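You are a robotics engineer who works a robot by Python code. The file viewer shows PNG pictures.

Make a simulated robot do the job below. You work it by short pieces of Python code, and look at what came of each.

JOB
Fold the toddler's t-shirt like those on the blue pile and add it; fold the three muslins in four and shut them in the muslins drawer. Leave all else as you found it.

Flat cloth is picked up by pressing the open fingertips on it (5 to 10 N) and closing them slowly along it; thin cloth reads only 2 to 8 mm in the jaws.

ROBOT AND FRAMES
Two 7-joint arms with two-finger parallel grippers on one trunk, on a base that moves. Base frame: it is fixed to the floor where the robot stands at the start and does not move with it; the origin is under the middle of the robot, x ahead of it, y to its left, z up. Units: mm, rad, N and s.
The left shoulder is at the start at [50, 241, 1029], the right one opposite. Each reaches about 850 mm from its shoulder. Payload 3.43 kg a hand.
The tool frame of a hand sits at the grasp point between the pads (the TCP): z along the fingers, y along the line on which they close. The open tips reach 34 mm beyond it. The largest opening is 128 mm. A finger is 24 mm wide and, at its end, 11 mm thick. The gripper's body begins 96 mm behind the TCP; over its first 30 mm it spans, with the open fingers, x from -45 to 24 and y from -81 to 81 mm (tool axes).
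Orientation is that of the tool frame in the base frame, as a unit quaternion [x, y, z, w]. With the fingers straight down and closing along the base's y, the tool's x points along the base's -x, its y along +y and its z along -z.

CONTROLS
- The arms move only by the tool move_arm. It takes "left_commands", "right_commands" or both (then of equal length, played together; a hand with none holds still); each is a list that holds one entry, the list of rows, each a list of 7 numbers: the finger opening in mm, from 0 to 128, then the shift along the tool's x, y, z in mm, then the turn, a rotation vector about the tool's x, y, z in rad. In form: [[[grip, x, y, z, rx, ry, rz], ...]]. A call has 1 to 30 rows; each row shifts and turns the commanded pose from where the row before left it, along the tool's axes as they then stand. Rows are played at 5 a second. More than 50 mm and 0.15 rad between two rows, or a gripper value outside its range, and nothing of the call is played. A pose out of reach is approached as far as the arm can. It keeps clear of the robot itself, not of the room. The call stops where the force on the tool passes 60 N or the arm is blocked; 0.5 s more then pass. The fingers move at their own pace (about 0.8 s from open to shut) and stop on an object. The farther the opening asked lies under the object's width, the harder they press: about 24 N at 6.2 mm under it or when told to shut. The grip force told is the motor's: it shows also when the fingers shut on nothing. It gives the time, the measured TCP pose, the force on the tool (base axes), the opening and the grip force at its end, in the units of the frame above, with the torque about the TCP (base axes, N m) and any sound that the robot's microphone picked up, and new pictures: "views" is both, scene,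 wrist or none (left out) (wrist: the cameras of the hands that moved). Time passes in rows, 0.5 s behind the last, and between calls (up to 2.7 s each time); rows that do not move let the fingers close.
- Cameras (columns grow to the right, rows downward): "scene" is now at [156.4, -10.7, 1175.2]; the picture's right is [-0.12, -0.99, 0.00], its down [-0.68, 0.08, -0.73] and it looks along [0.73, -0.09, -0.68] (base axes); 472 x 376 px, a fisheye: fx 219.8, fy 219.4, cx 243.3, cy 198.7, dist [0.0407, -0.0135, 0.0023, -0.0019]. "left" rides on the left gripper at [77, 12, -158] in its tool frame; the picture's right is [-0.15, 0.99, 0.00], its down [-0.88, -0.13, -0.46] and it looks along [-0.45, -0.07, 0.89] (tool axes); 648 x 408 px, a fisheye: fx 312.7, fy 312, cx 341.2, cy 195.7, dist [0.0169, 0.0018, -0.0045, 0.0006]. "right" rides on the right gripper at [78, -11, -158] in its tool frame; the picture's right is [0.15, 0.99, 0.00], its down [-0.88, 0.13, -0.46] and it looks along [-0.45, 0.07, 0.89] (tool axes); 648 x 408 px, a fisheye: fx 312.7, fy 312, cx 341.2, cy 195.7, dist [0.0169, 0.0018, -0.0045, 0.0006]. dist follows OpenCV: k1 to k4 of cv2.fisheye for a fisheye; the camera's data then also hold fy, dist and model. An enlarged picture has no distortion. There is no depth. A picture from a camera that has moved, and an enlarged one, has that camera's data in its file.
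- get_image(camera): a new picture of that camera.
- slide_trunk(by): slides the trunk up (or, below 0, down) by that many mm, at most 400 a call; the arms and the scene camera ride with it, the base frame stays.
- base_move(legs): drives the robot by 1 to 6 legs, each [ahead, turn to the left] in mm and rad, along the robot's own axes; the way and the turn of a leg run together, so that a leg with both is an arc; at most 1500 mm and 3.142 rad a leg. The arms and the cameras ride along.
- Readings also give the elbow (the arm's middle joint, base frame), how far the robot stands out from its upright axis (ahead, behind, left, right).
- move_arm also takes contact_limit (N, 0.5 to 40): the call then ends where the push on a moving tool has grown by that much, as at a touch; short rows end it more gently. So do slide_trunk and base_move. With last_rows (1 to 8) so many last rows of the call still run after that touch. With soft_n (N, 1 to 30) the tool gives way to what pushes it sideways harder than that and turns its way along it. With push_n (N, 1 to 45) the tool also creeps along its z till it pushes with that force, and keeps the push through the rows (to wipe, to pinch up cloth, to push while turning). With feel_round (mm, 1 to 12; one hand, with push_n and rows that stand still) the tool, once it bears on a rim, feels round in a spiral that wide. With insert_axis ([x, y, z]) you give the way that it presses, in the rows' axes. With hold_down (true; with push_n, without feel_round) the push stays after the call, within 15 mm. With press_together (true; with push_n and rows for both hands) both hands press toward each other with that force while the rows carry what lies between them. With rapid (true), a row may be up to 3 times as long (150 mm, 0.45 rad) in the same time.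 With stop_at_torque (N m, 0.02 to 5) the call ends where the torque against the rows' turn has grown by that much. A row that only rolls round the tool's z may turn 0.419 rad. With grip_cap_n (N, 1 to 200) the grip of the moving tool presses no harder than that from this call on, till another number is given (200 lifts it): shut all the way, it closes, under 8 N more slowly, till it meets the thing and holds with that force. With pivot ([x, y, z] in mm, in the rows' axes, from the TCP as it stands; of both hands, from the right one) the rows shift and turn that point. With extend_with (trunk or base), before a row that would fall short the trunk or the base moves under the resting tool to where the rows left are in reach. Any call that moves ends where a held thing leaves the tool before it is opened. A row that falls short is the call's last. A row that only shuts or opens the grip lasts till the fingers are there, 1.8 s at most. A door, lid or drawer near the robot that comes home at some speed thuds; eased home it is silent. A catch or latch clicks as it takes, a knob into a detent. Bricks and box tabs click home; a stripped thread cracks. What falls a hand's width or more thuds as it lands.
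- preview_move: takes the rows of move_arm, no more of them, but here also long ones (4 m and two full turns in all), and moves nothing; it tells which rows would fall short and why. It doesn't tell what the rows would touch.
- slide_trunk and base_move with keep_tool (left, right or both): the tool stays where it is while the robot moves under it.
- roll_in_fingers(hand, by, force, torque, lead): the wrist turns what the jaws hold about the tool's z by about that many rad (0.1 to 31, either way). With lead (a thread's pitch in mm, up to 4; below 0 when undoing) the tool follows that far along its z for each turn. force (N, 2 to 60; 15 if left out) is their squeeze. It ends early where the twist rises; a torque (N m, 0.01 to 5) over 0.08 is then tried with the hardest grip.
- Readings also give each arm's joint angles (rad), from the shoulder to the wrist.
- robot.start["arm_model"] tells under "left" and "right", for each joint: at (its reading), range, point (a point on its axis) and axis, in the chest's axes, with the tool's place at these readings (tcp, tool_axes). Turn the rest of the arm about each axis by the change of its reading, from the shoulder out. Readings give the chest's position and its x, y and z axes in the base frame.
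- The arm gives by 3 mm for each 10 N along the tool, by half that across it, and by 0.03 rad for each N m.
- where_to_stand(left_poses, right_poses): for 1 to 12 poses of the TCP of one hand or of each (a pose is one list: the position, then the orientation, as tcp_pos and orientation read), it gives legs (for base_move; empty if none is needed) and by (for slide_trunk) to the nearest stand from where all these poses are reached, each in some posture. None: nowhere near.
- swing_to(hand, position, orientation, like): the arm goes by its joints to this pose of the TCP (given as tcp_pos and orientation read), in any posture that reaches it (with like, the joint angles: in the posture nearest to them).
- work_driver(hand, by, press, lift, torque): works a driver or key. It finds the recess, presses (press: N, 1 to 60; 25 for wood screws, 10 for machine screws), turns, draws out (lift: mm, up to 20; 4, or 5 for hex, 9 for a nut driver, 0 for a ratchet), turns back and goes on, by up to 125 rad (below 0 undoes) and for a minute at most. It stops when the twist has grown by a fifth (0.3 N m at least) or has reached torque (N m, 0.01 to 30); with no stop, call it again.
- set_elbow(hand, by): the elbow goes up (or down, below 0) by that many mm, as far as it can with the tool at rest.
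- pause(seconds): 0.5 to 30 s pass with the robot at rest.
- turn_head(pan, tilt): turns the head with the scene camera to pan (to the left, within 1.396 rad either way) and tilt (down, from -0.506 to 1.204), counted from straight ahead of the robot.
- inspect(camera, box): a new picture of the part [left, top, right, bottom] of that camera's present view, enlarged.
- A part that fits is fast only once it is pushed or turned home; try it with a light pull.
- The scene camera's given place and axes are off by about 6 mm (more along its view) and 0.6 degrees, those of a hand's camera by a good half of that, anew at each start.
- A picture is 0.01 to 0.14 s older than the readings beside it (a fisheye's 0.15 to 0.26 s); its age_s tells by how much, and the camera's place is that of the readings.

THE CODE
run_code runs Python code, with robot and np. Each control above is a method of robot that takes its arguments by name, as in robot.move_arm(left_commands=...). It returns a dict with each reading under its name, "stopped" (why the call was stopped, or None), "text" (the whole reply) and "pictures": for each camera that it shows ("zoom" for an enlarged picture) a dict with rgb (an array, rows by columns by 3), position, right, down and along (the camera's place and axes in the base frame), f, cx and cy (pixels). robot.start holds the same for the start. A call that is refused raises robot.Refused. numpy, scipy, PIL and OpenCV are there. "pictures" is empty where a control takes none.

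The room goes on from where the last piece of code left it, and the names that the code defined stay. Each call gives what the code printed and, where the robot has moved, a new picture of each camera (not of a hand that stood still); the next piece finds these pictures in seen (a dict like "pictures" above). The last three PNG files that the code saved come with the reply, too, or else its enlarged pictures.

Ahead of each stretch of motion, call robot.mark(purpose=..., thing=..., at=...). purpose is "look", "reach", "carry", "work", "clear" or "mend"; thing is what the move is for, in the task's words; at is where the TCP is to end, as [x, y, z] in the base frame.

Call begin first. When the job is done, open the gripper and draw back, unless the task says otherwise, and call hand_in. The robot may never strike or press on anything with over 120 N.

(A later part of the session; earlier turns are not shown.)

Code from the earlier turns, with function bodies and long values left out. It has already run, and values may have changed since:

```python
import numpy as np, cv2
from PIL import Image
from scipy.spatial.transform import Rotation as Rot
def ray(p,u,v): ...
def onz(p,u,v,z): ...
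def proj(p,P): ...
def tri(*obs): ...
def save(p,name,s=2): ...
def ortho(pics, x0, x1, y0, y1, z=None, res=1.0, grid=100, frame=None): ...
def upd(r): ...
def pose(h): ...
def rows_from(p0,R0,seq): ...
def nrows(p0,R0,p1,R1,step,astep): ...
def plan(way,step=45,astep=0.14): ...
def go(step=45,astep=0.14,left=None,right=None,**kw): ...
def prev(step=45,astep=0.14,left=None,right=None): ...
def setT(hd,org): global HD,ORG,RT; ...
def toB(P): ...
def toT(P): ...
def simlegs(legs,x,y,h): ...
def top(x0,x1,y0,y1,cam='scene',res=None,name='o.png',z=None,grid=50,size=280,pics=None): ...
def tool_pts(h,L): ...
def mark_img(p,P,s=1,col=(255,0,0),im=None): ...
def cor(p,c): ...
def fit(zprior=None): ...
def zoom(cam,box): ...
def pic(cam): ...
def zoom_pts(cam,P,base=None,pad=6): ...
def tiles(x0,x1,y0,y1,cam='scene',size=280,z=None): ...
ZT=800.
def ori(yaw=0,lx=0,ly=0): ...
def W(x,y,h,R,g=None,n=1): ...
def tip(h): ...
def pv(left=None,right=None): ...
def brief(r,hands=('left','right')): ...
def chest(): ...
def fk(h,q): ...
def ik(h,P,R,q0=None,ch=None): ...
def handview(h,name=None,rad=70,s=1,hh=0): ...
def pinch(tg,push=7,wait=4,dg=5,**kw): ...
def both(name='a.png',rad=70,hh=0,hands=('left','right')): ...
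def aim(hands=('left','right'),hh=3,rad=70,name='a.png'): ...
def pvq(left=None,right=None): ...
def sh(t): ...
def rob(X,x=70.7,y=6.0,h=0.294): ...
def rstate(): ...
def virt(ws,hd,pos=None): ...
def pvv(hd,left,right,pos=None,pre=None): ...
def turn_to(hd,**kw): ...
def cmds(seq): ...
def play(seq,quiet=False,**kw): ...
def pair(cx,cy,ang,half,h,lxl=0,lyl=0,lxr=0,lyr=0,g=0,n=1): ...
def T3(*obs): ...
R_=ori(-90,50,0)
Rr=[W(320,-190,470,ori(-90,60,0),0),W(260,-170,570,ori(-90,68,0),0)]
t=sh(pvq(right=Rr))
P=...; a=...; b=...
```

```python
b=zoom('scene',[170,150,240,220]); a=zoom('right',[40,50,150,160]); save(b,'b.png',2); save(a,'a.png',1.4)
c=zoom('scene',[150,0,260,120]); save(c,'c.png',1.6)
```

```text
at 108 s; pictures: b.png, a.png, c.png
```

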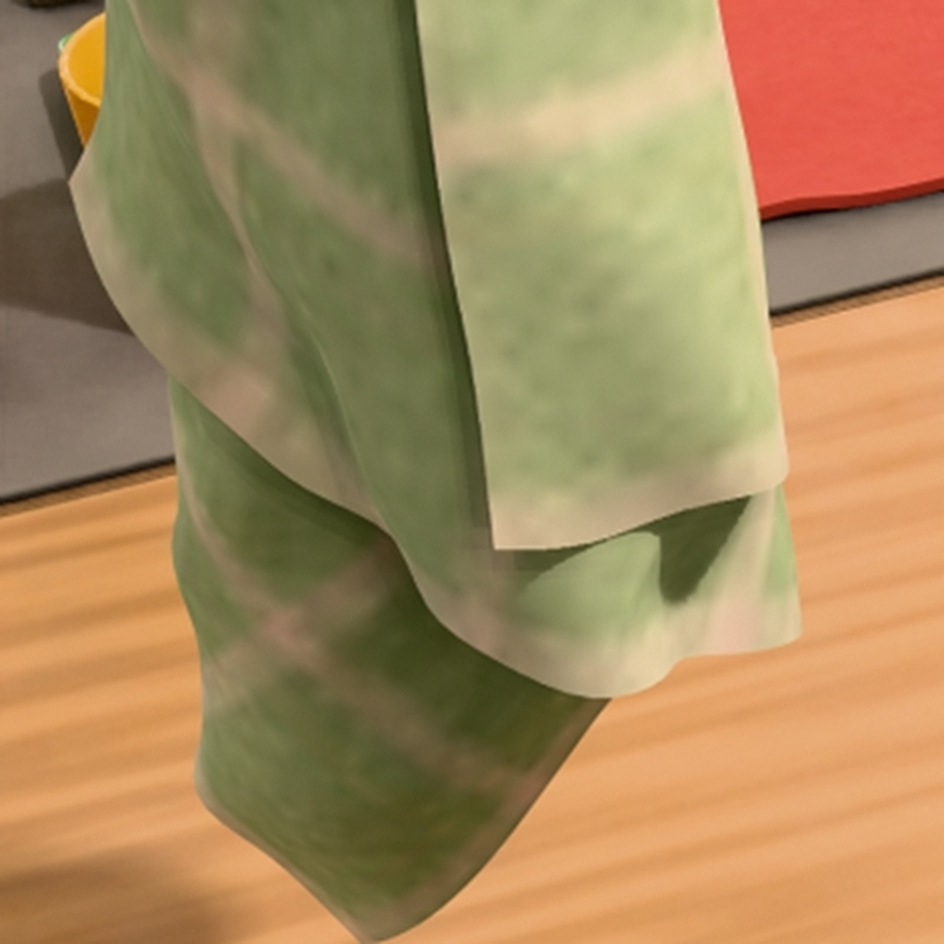

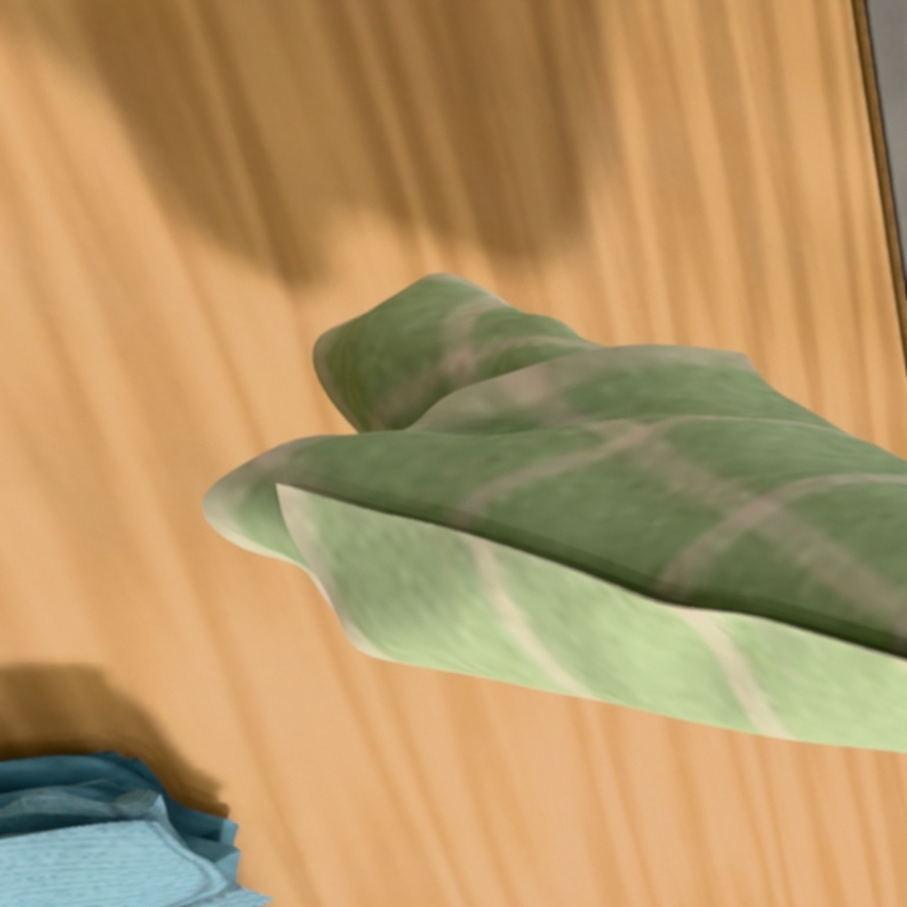

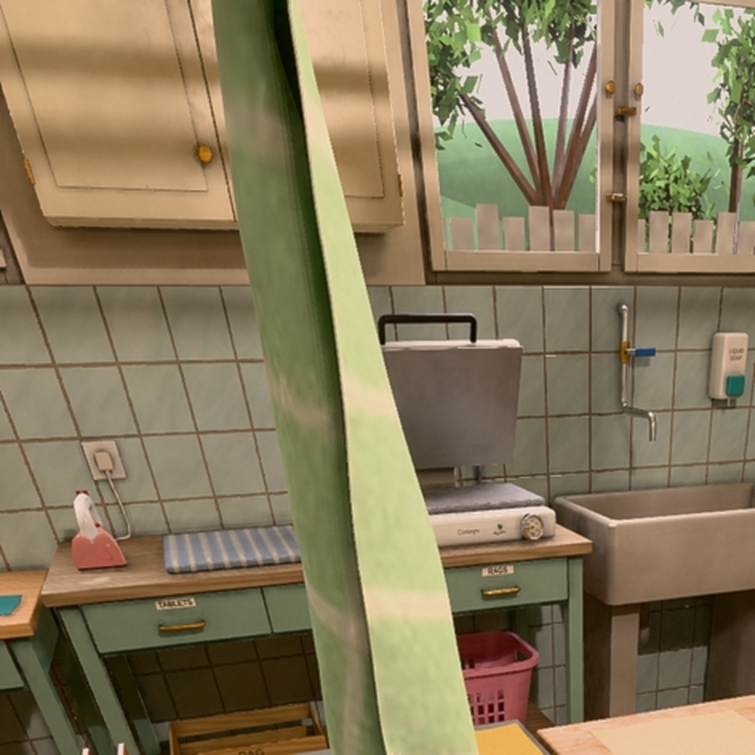

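```python
for nm,s_,r_ in [('D',(495,549),(276,484)),('D stripe',(437,145),(470,537)),('B',(70,180),(744,353)),('B hem stripe',(215,415),(510,370)),('cross',(215,110),(640,433)),('bottom',(370,940),(316,350)),('D right',(787,470),(365,652))]:
    print(nm,*T3((b,s_[0]/2,s_[1]/2),(a,r_[0]/1.4,r_[1]/1.4)))
print(tip('right'))
b2=zoom('scene',[170,150,240,220]); print(np.abs(b2['rgb'].astype(int)-b['rgb']).mean())
```

```text
D [ 205.2 -164.   239.2] [1.8 1.8]
D stripe [ 211.4 -165.9  299.6] [2.1 2.1]
B [ 311.3 -125.8  245.7] [1. 1.]
B hem stripe [ 258.6 -135.8  233.4] [0.9 0.9]
cross [ 258.5 -144.8  283.4] [1.6 1.6]
bottom [ 272.5 -143.7   99.9] [1.7 1.7]
D right [ 209.8 -206.9  235.5] [2.8 2.8]
[ 258.87886647 -173.86560034  569.16116247]
13.348789260748827
at 109 s; pictures: 377_zoom.png
```

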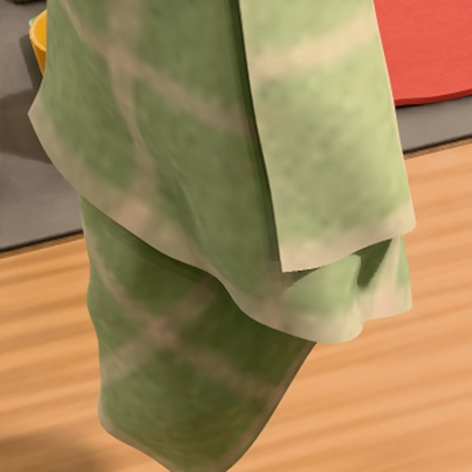

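```python
def oriz(az,lean,roll=-90,side=0):
    """fingers lean by 'lean' deg from straight down toward azimuth az (table frame); roll -90: closing in the lean plane"""
    return RT*Rot.from_euler('z',az,degrees=True)*RT.inv()*ori(roll,lean,side)
robot.mark(purpose='reach',thing='green muslin: second corner',at=list(W(180,-90,190,ori(-90,0,-70))[0]))
r=turn_to(-5.5)
print(tip('left'),tip('right'))
L=[W(185,10,200,ori(-90,0,-68),50)]; Rr=[W(215,-160,505,oriz(72,68),0)]
print(sh(pvq(left=L+[W(180,-110,195,ori(-90,0,-68))],right=Rr*2)))
print(sh(robot.preview_move(**cmds(plan({'left':L,'right':Rr},step=20,astep=.07)))['text']))
```

```text
turn None [-247.5  -62.5   -5.8]
[168.98379173  96.57046505 191.22751148] [270.32409741 -84.04472626 571.02721004]
every row is in reach
every row is in reach
at 111 s; pictures: scene, right, left
```

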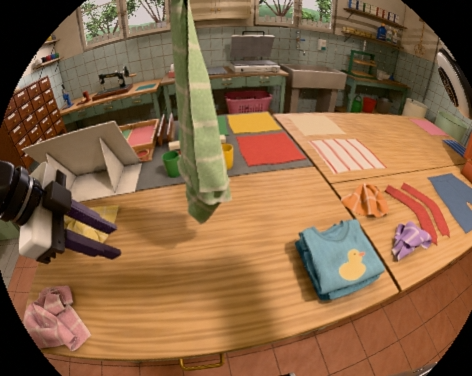

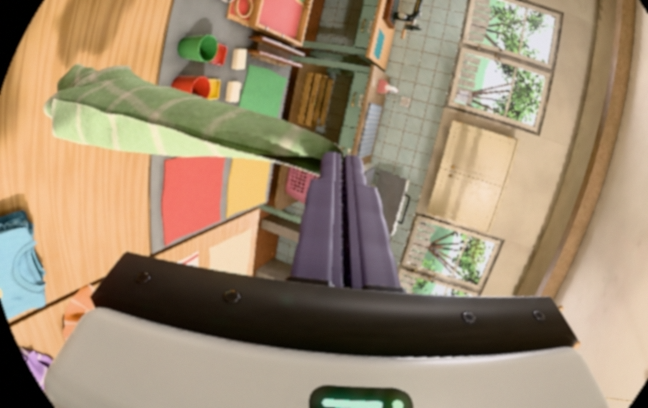

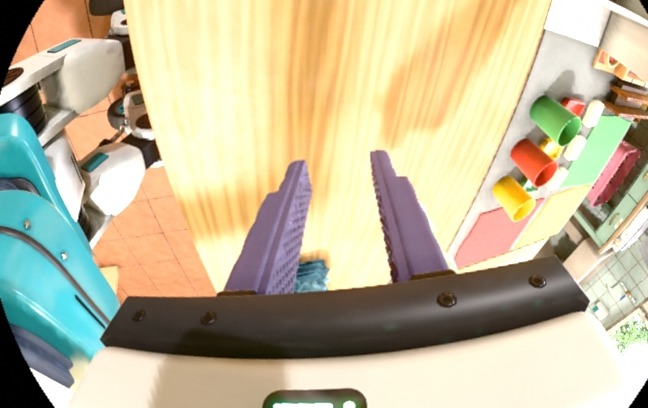

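```python
r=go(left=L+[W(185,10,200,ori(-90,0,-68),50,6)],right=Rr+[W(215,-160,505,oriz(72,68),0,6)],step=20,astep=.08)
def look3(c,rad=(70,70,90),cams=('scene','left'),s=(1.9,1.35),names=('b.png','a.png','c.png')):
    P=[toB([c[0]+a*rad[0],c[1]+b*rad[1],ZT+c[2]+d*rad[2]]) for a in(-1,1) for b in(-1,1) for d in(-1,1)]
    out=[]
    for cam,nm in zip(cams,names):
        z=zoom_pts(cam,P,pad=0); k=900/z['rgb'].shape[0]; z['k']=k; save(z,nm,k); out.append(z)
    return out
def t3(*obs): return T3(*[(p,(u+.5)/p['k']-.5,(v+.5)/p['k']-.5) for p,u,v in obs])
b,a=look3([200,-130,190])
```

```text
t=117.5 stopped=None
  left tip=[184.8   9.3 200.6] F=[ 0.3 -0.  -0.7] w=49.9 gf=0.1 q=[ 1.61  1.29 -1.77  1.97  2.7  -0.79 -1.4 ]
  right tip=[ 215.4 -160.1  504.5] F=[-0.  -0.3 -0.2] w=1.5 gf=24.0 q=[ 1.48  0.59 -0.46  1.62 -1.26  1.48 -1.76]
at 118 s; pictures: scene, right, left, b.png, a.png
```

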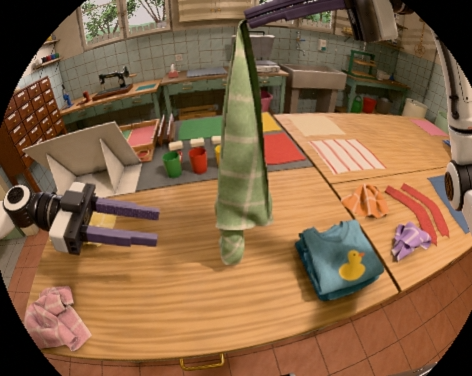

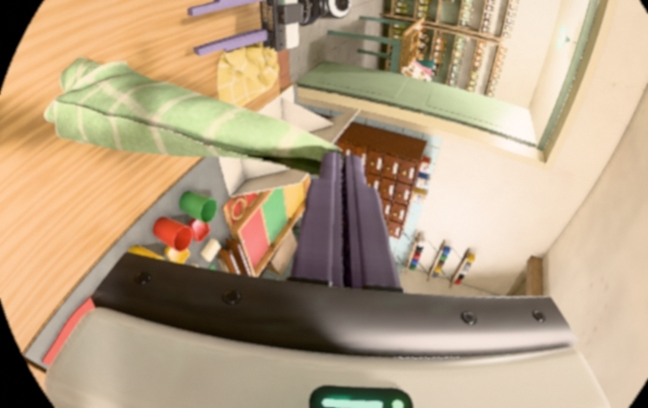

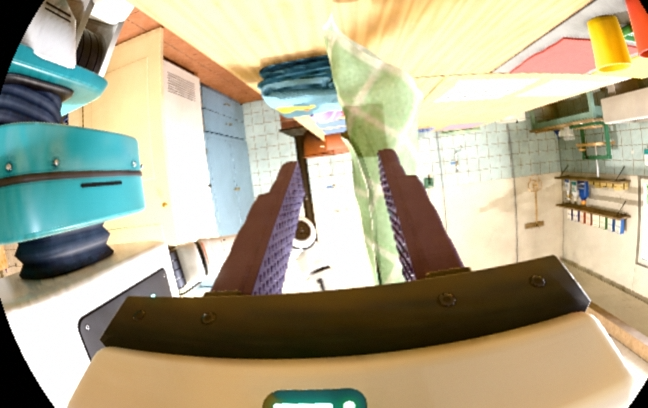

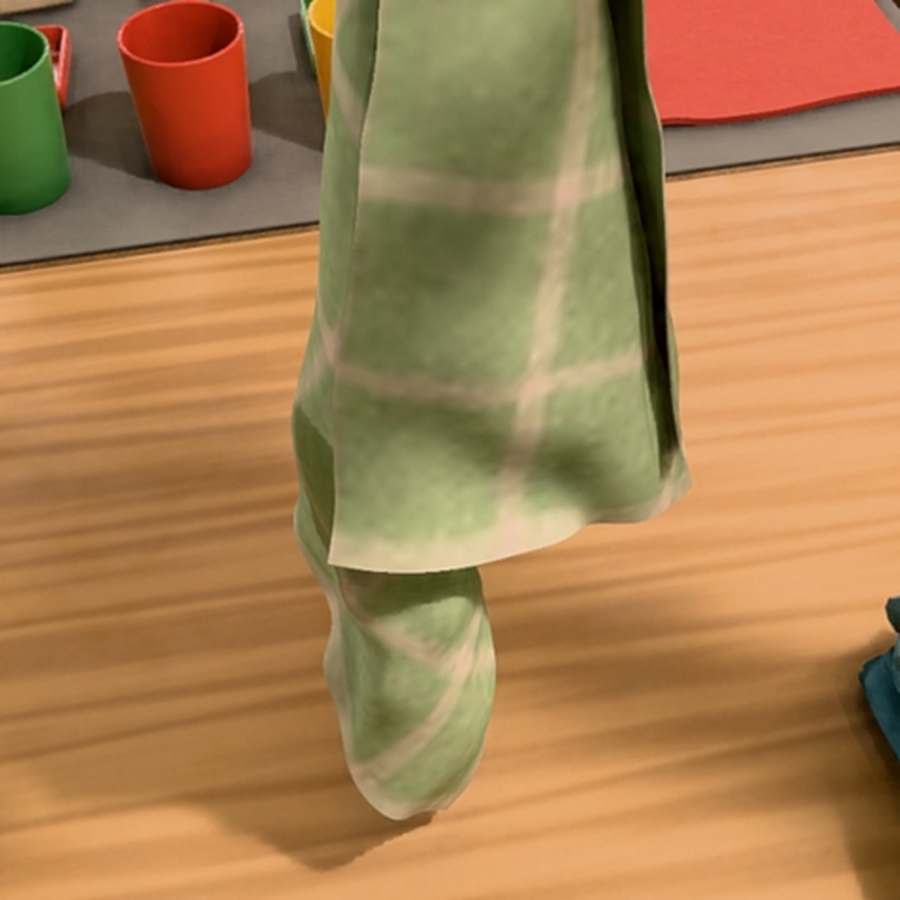

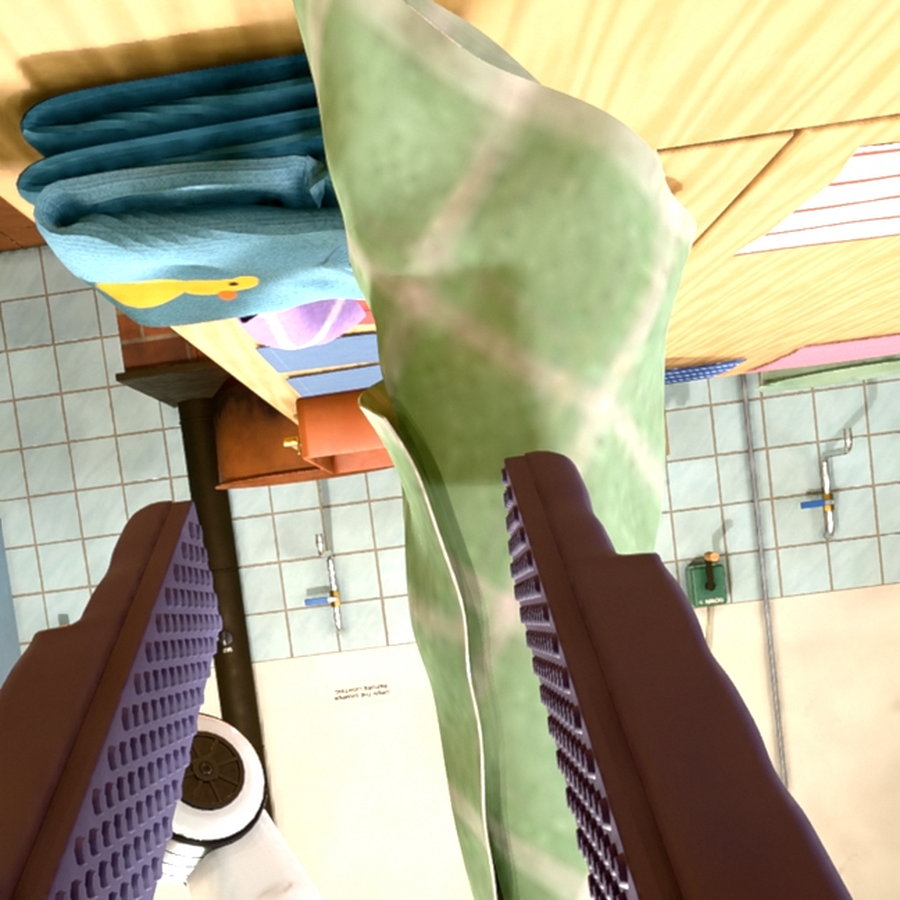

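```python
print('B',t3((b,328,565),(a,360,398)))
b,a=look3([195,-120,190],rad=(50,50,60))
```

```text
B (array([183.4, -97.1, 167.8]), array([1.9, 1.9]))
at 120 s; pictures: b.png, a.png
```

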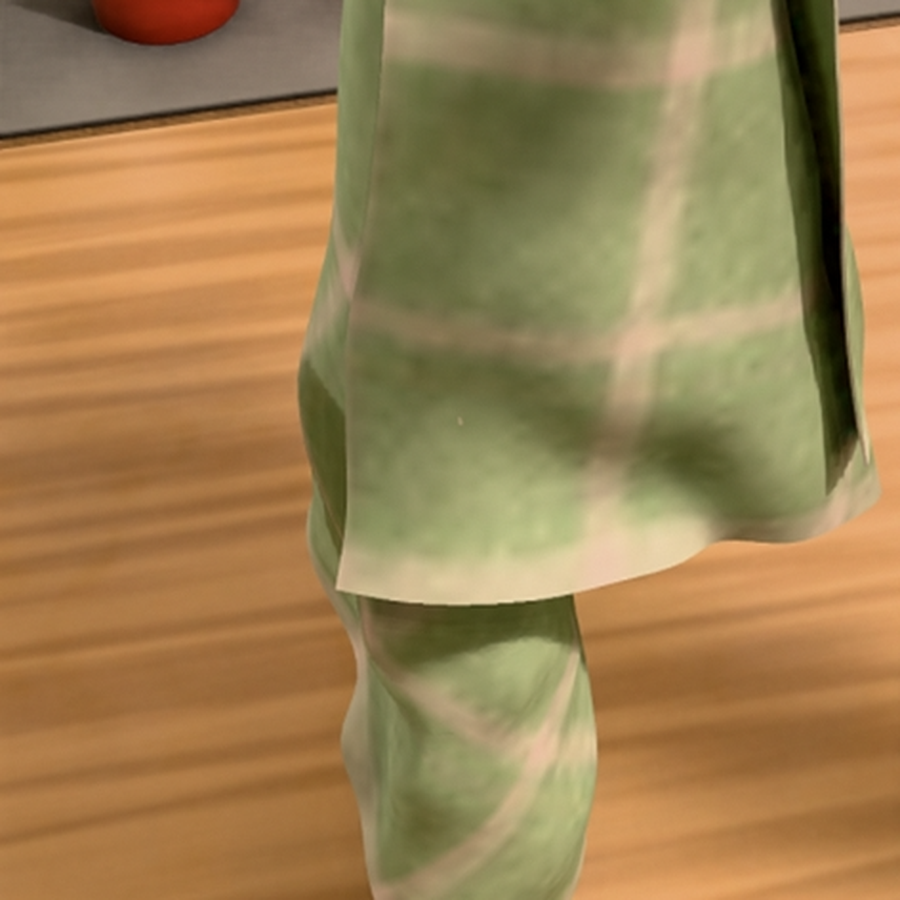

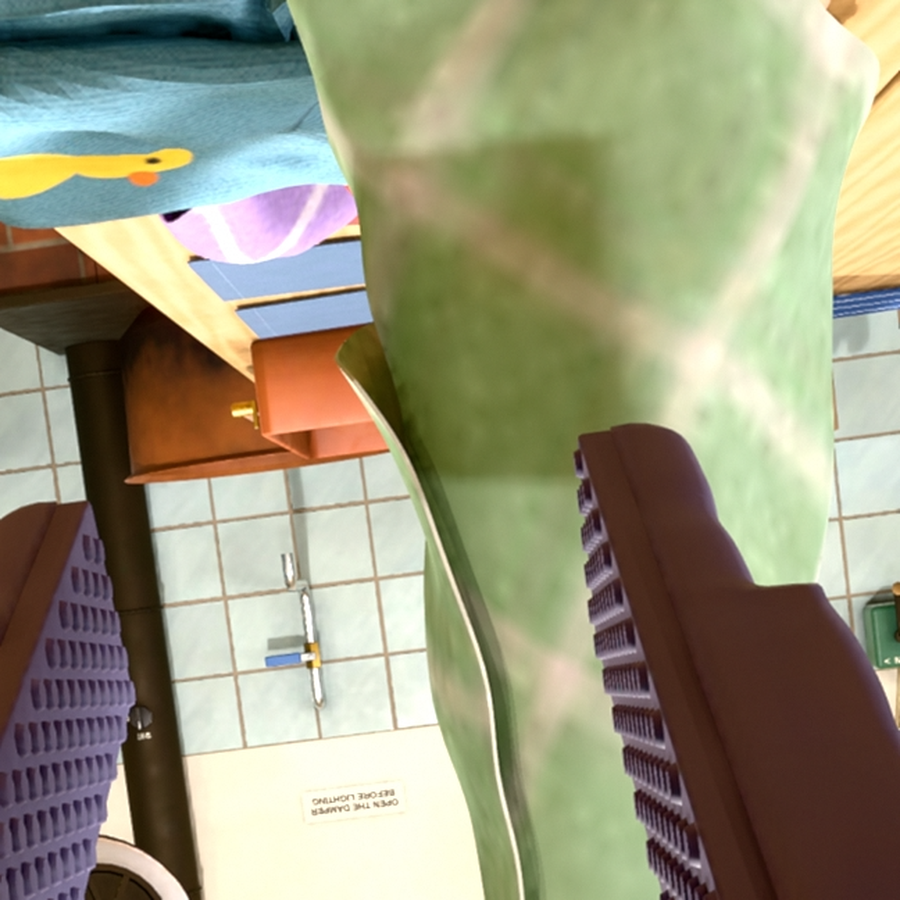

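```python
print('B',t3((b,336,589),(a,337,358)), 'edge',t3((b,352,300),(a,475,635)))
RL=ori(-90,0,-72)
robot.mark(purpose='reach',thing='green muslin: second corner',at=list(W(176,-120,182,RL)[0]))
r=go(left=[W(176,-82,190,RL,36)],step=25)
b,a=look3([190,-105,185],rad=(35,35,45))
```

```text
B (array([180.8, -94.5, 170.5]), array([1.9, 1.9])) edge (array([ 199.5, -105.6,  221.6]), array([5.6, 5.6]))
t=121.2 stopped=None
  left tip=[176.2 -80.3 192.8] F=[ 0.   0.2 -0.5] w=35.7 gf=0.0 q=[ 1.33  1.1  -1.53  2.03  2.55 -0.55 -1.27]
at 121 s; pictures: scene, left, b.png, a.png
```

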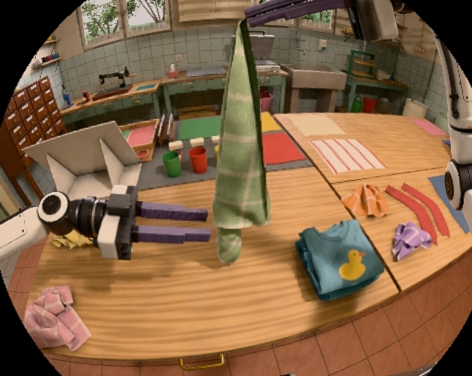

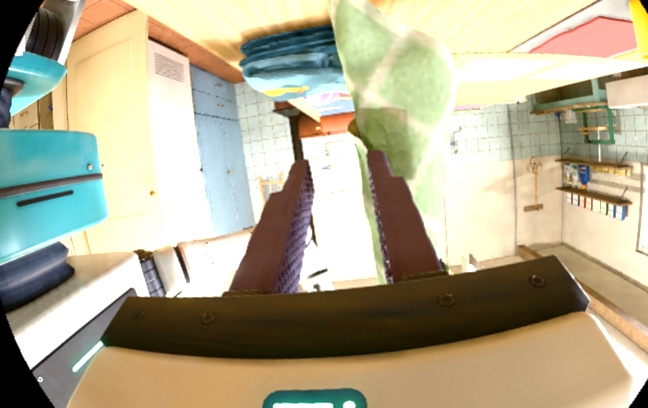

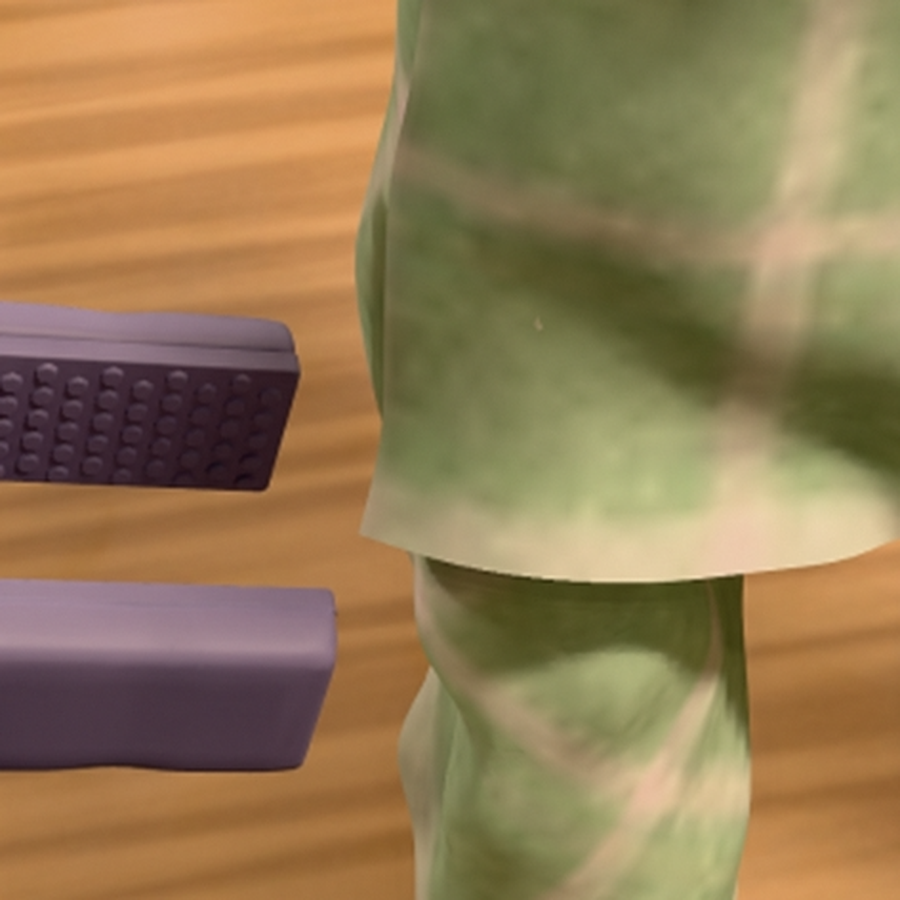

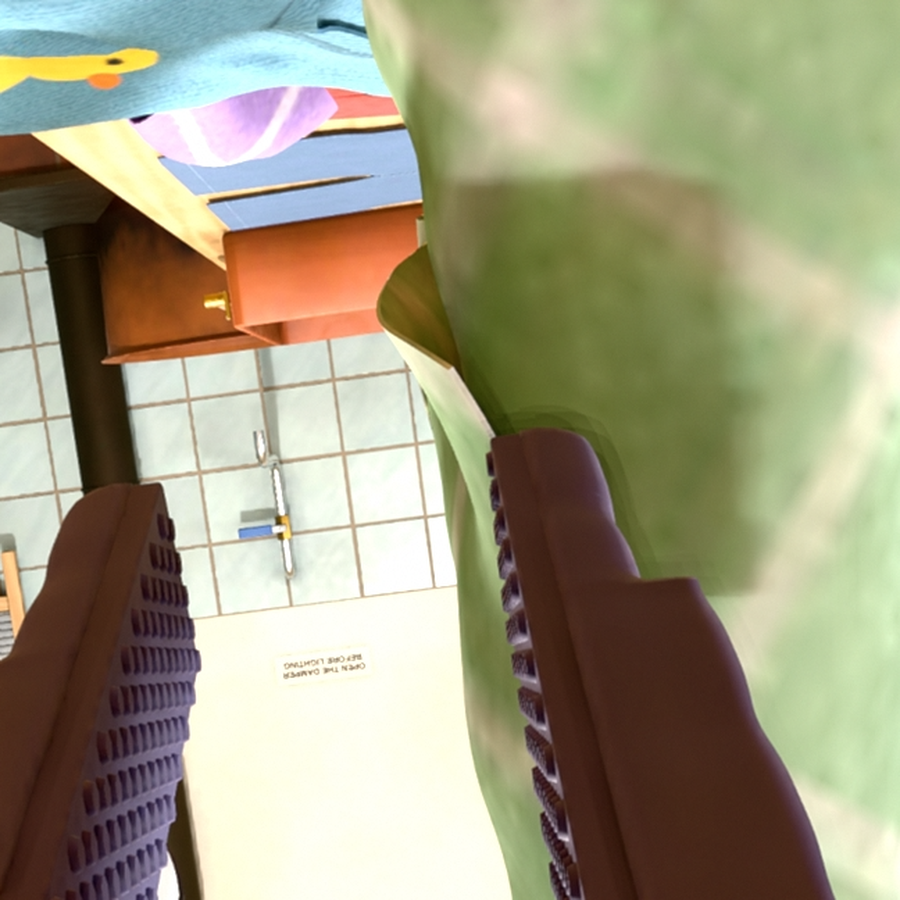

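```python
print('B',t3((b,361,533),(a,455,367)))
b,a=look3([190,-105,185],rad=(35,35,45))
```

```text
B (array([191.7, -88.7, 172.9]), array([0.4, 0.4]))
at 121 s; pictures: b.png, a.png
```

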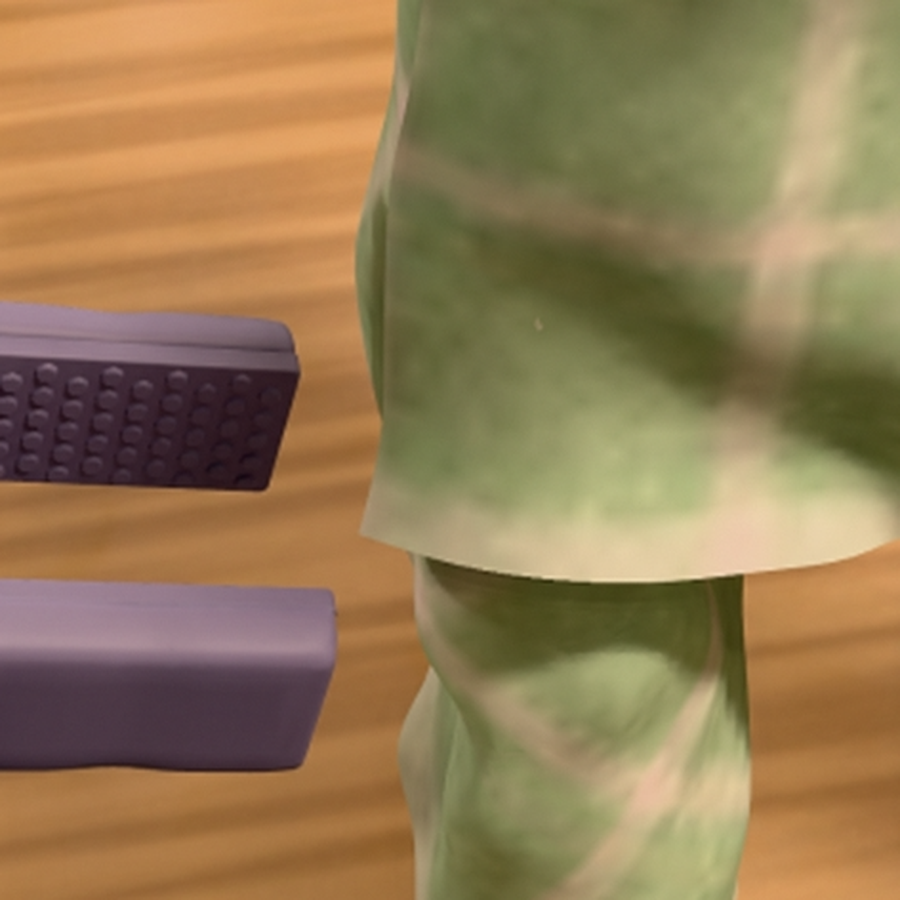

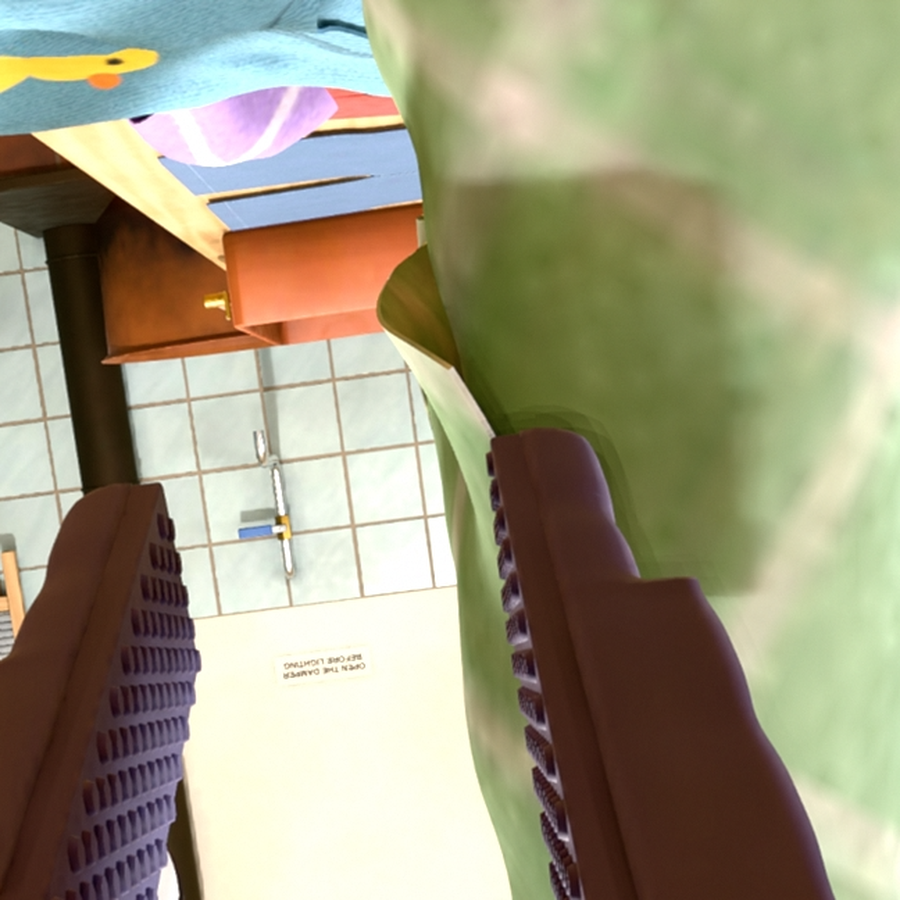

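```python
ims=[]
for i in range(6):
    upd(robot.pause(seconds=0.6))
    P=[toB([190+a_*30,-100+b_*20,ZT+185+d*35]) for a_ in(-1,1) for b_ in(-1,1) for d in(-1,1)]
    ims.append(cv2.resize(zoom_pts('left',P,pad=0)['rgb'],(400,400)))
b,a=look3([190,-105,185],rad=(35,35,45))
Image.fromarray(np.vstack([np.hstack(ims[:3]),np.hstack(ims[3:])])).save('c.png')
```

```text
at 125 s; pictures: scene, b.png, a.png, c.png
```

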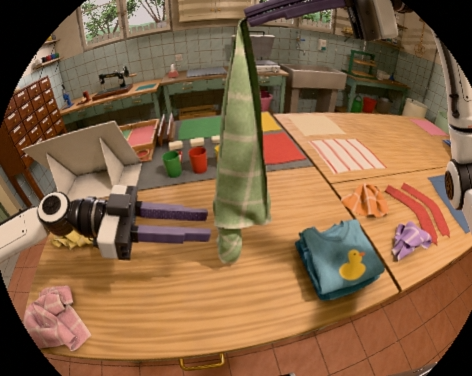

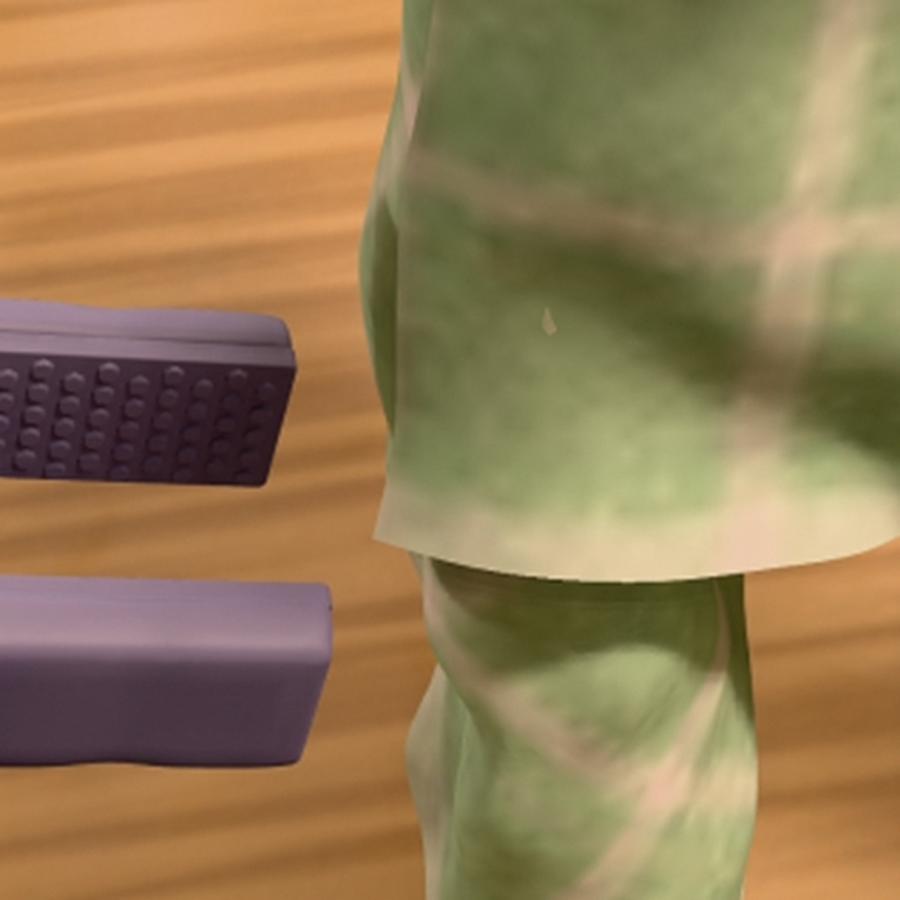

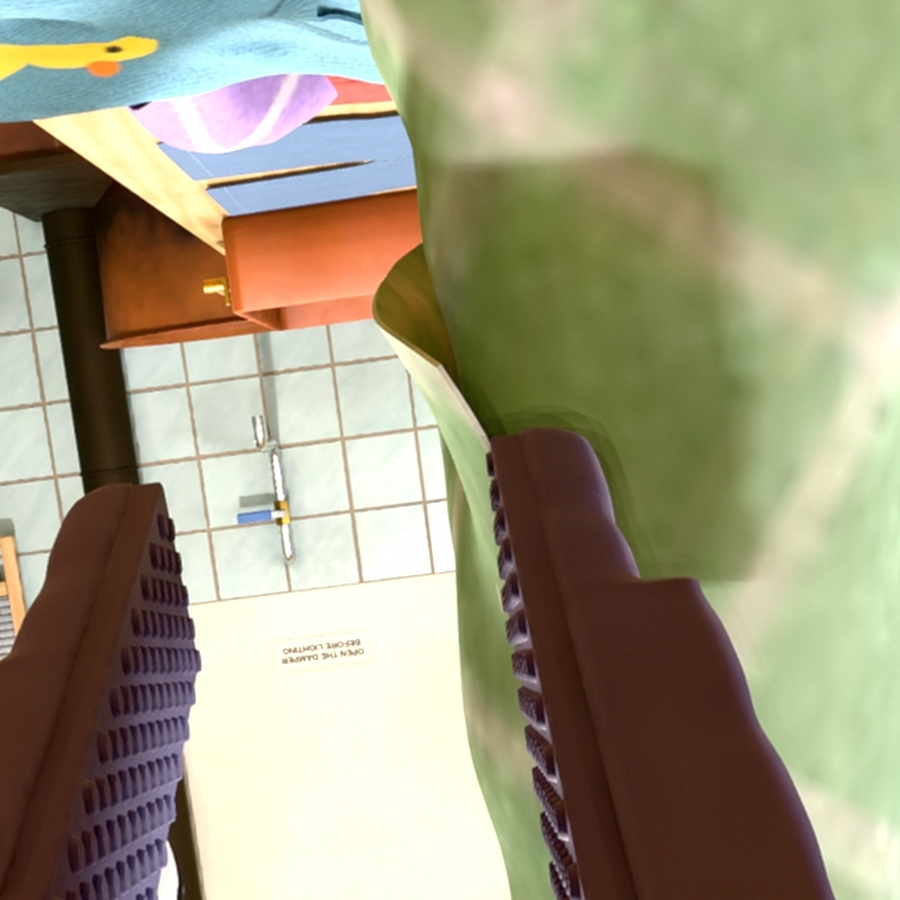

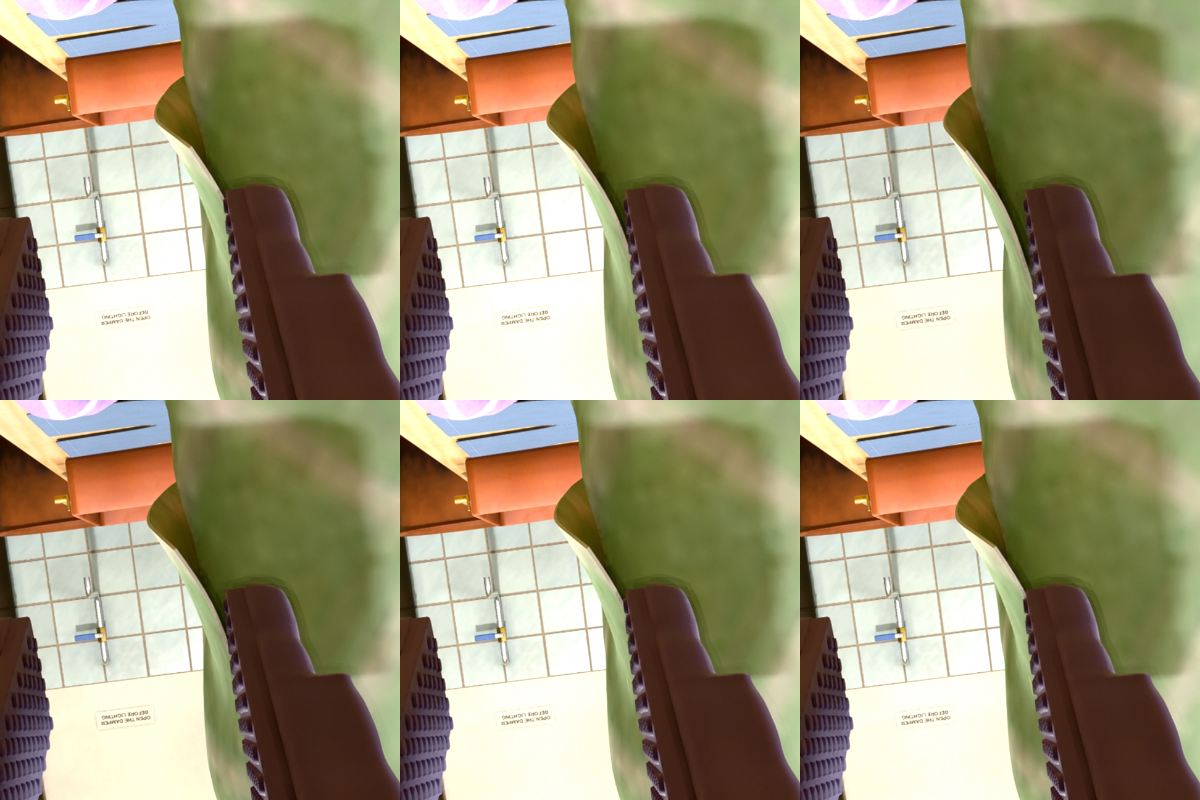

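```python
def rz(deg,R): return Rot.from_euler('z',deg,degrees=True)*R
RL=rz(-24,ori(-90,0,-74))
L=[W(184,-75,183,RL,36,4),W(170,-107,179,RL,36,4)]
t=sh(pvq(left=L)); print(t)
if 'every' in t:
    robot.mark(purpose='reach',thing='green muslin: second corner',at=list(L[-1][0]))
    r=go(left=L)
    b,a=look3([185,-105,180],rad=(35,35,45))
```

```text
every row is in reach
t=126.7 stopped=None
  left tip=[ 167.7 -108.5  176.7] F=[-0.2  0.6 -0.6] w=35.7 gf=0.0 q=[ 1.13  0.74 -1.24  1.57  2.51 -1.14 -1.42]
at 127 s; pictures: scene, left, b.png, a.png
```

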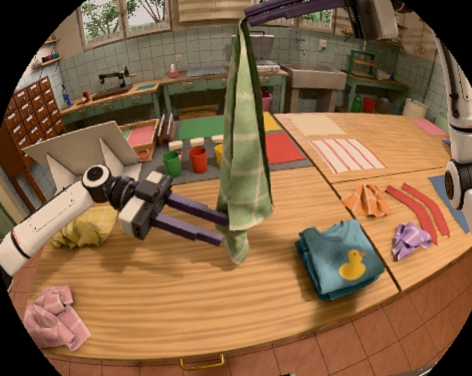

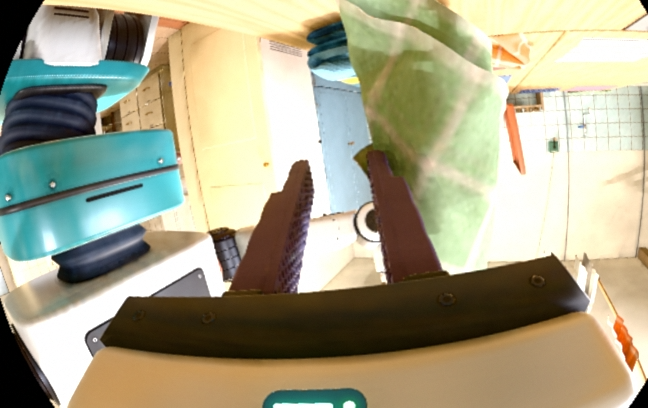

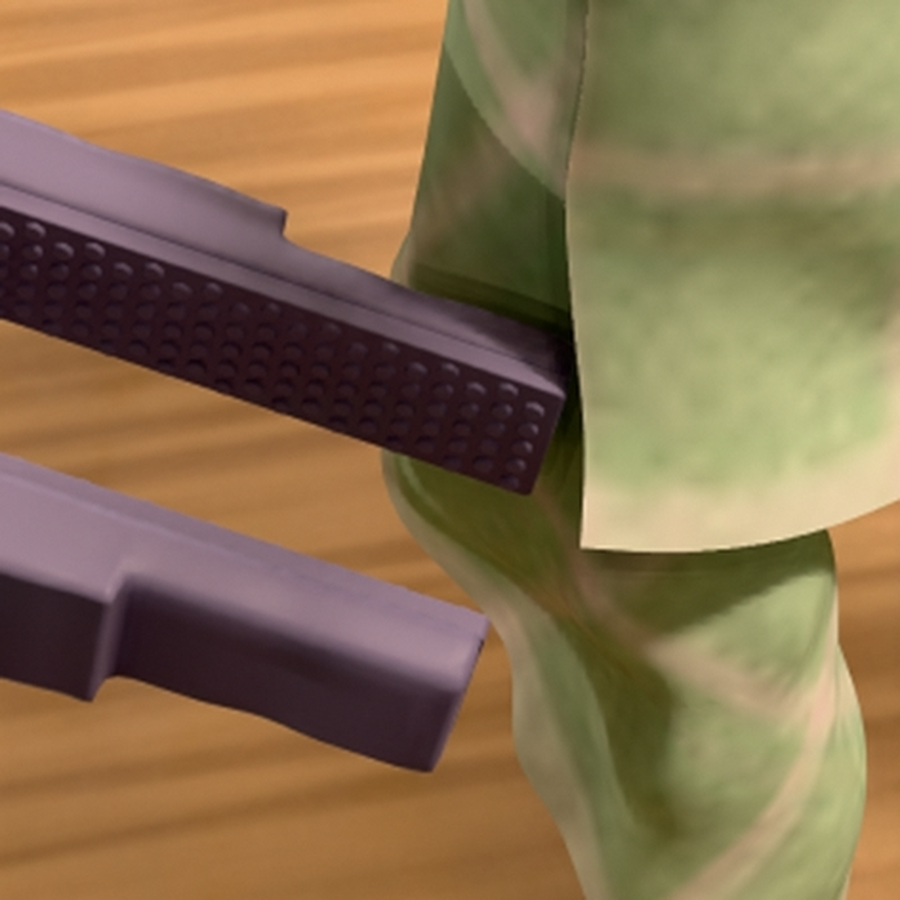

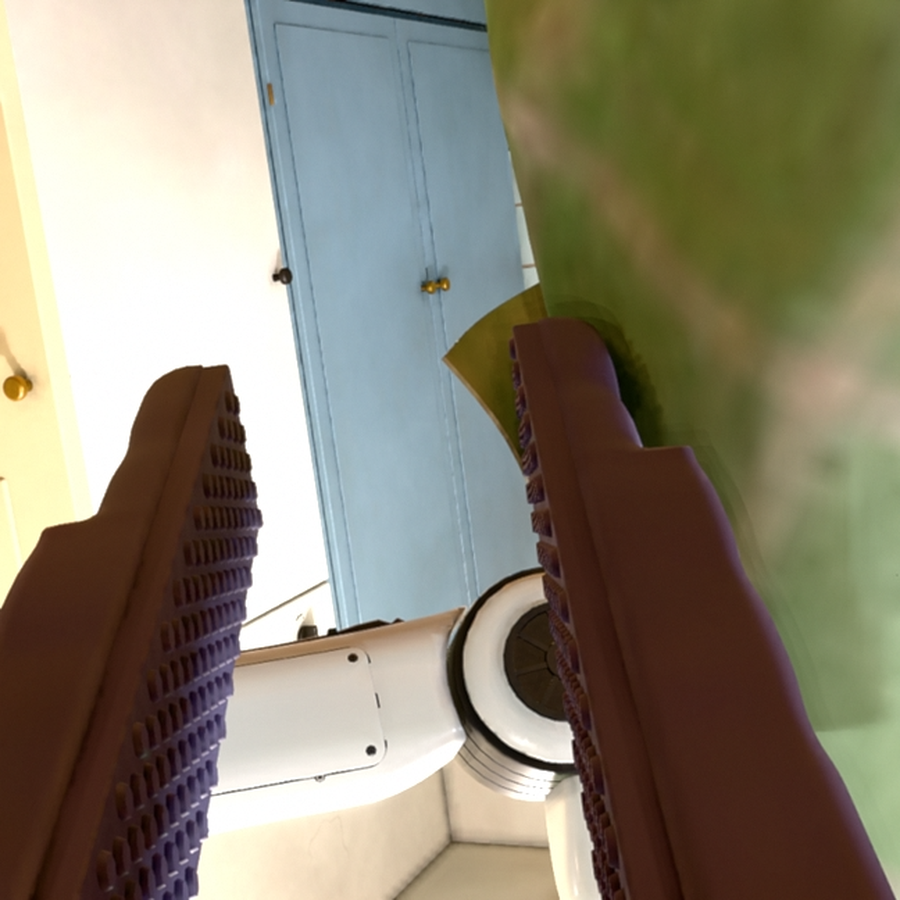

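```python
print('B',t3((b,581,546),(a,444,358)))
b,a,c=look3([180,-125,180],rad=(40,40,45),cams=('scene','left','right'))
p,R=pose('left'); print(np.round(toT(tool_pts('left',[[12,18,34],[-12,18,34],[12,-18,34],[-12,-18,34]]))-[0,0,ZT],1))
```

```text
B (array([ 173.9, -117.7,  169.8]), array([0.2, 0.2]))
[[ 185.5 -112.9  165.1]
 [ 182.8 -118.9  188.2]
 [ 152.7  -98.1  165.2]
 [ 150.  -104.1  188.2]]
at 129 s; pictures: b.png, a.png, c.png
```

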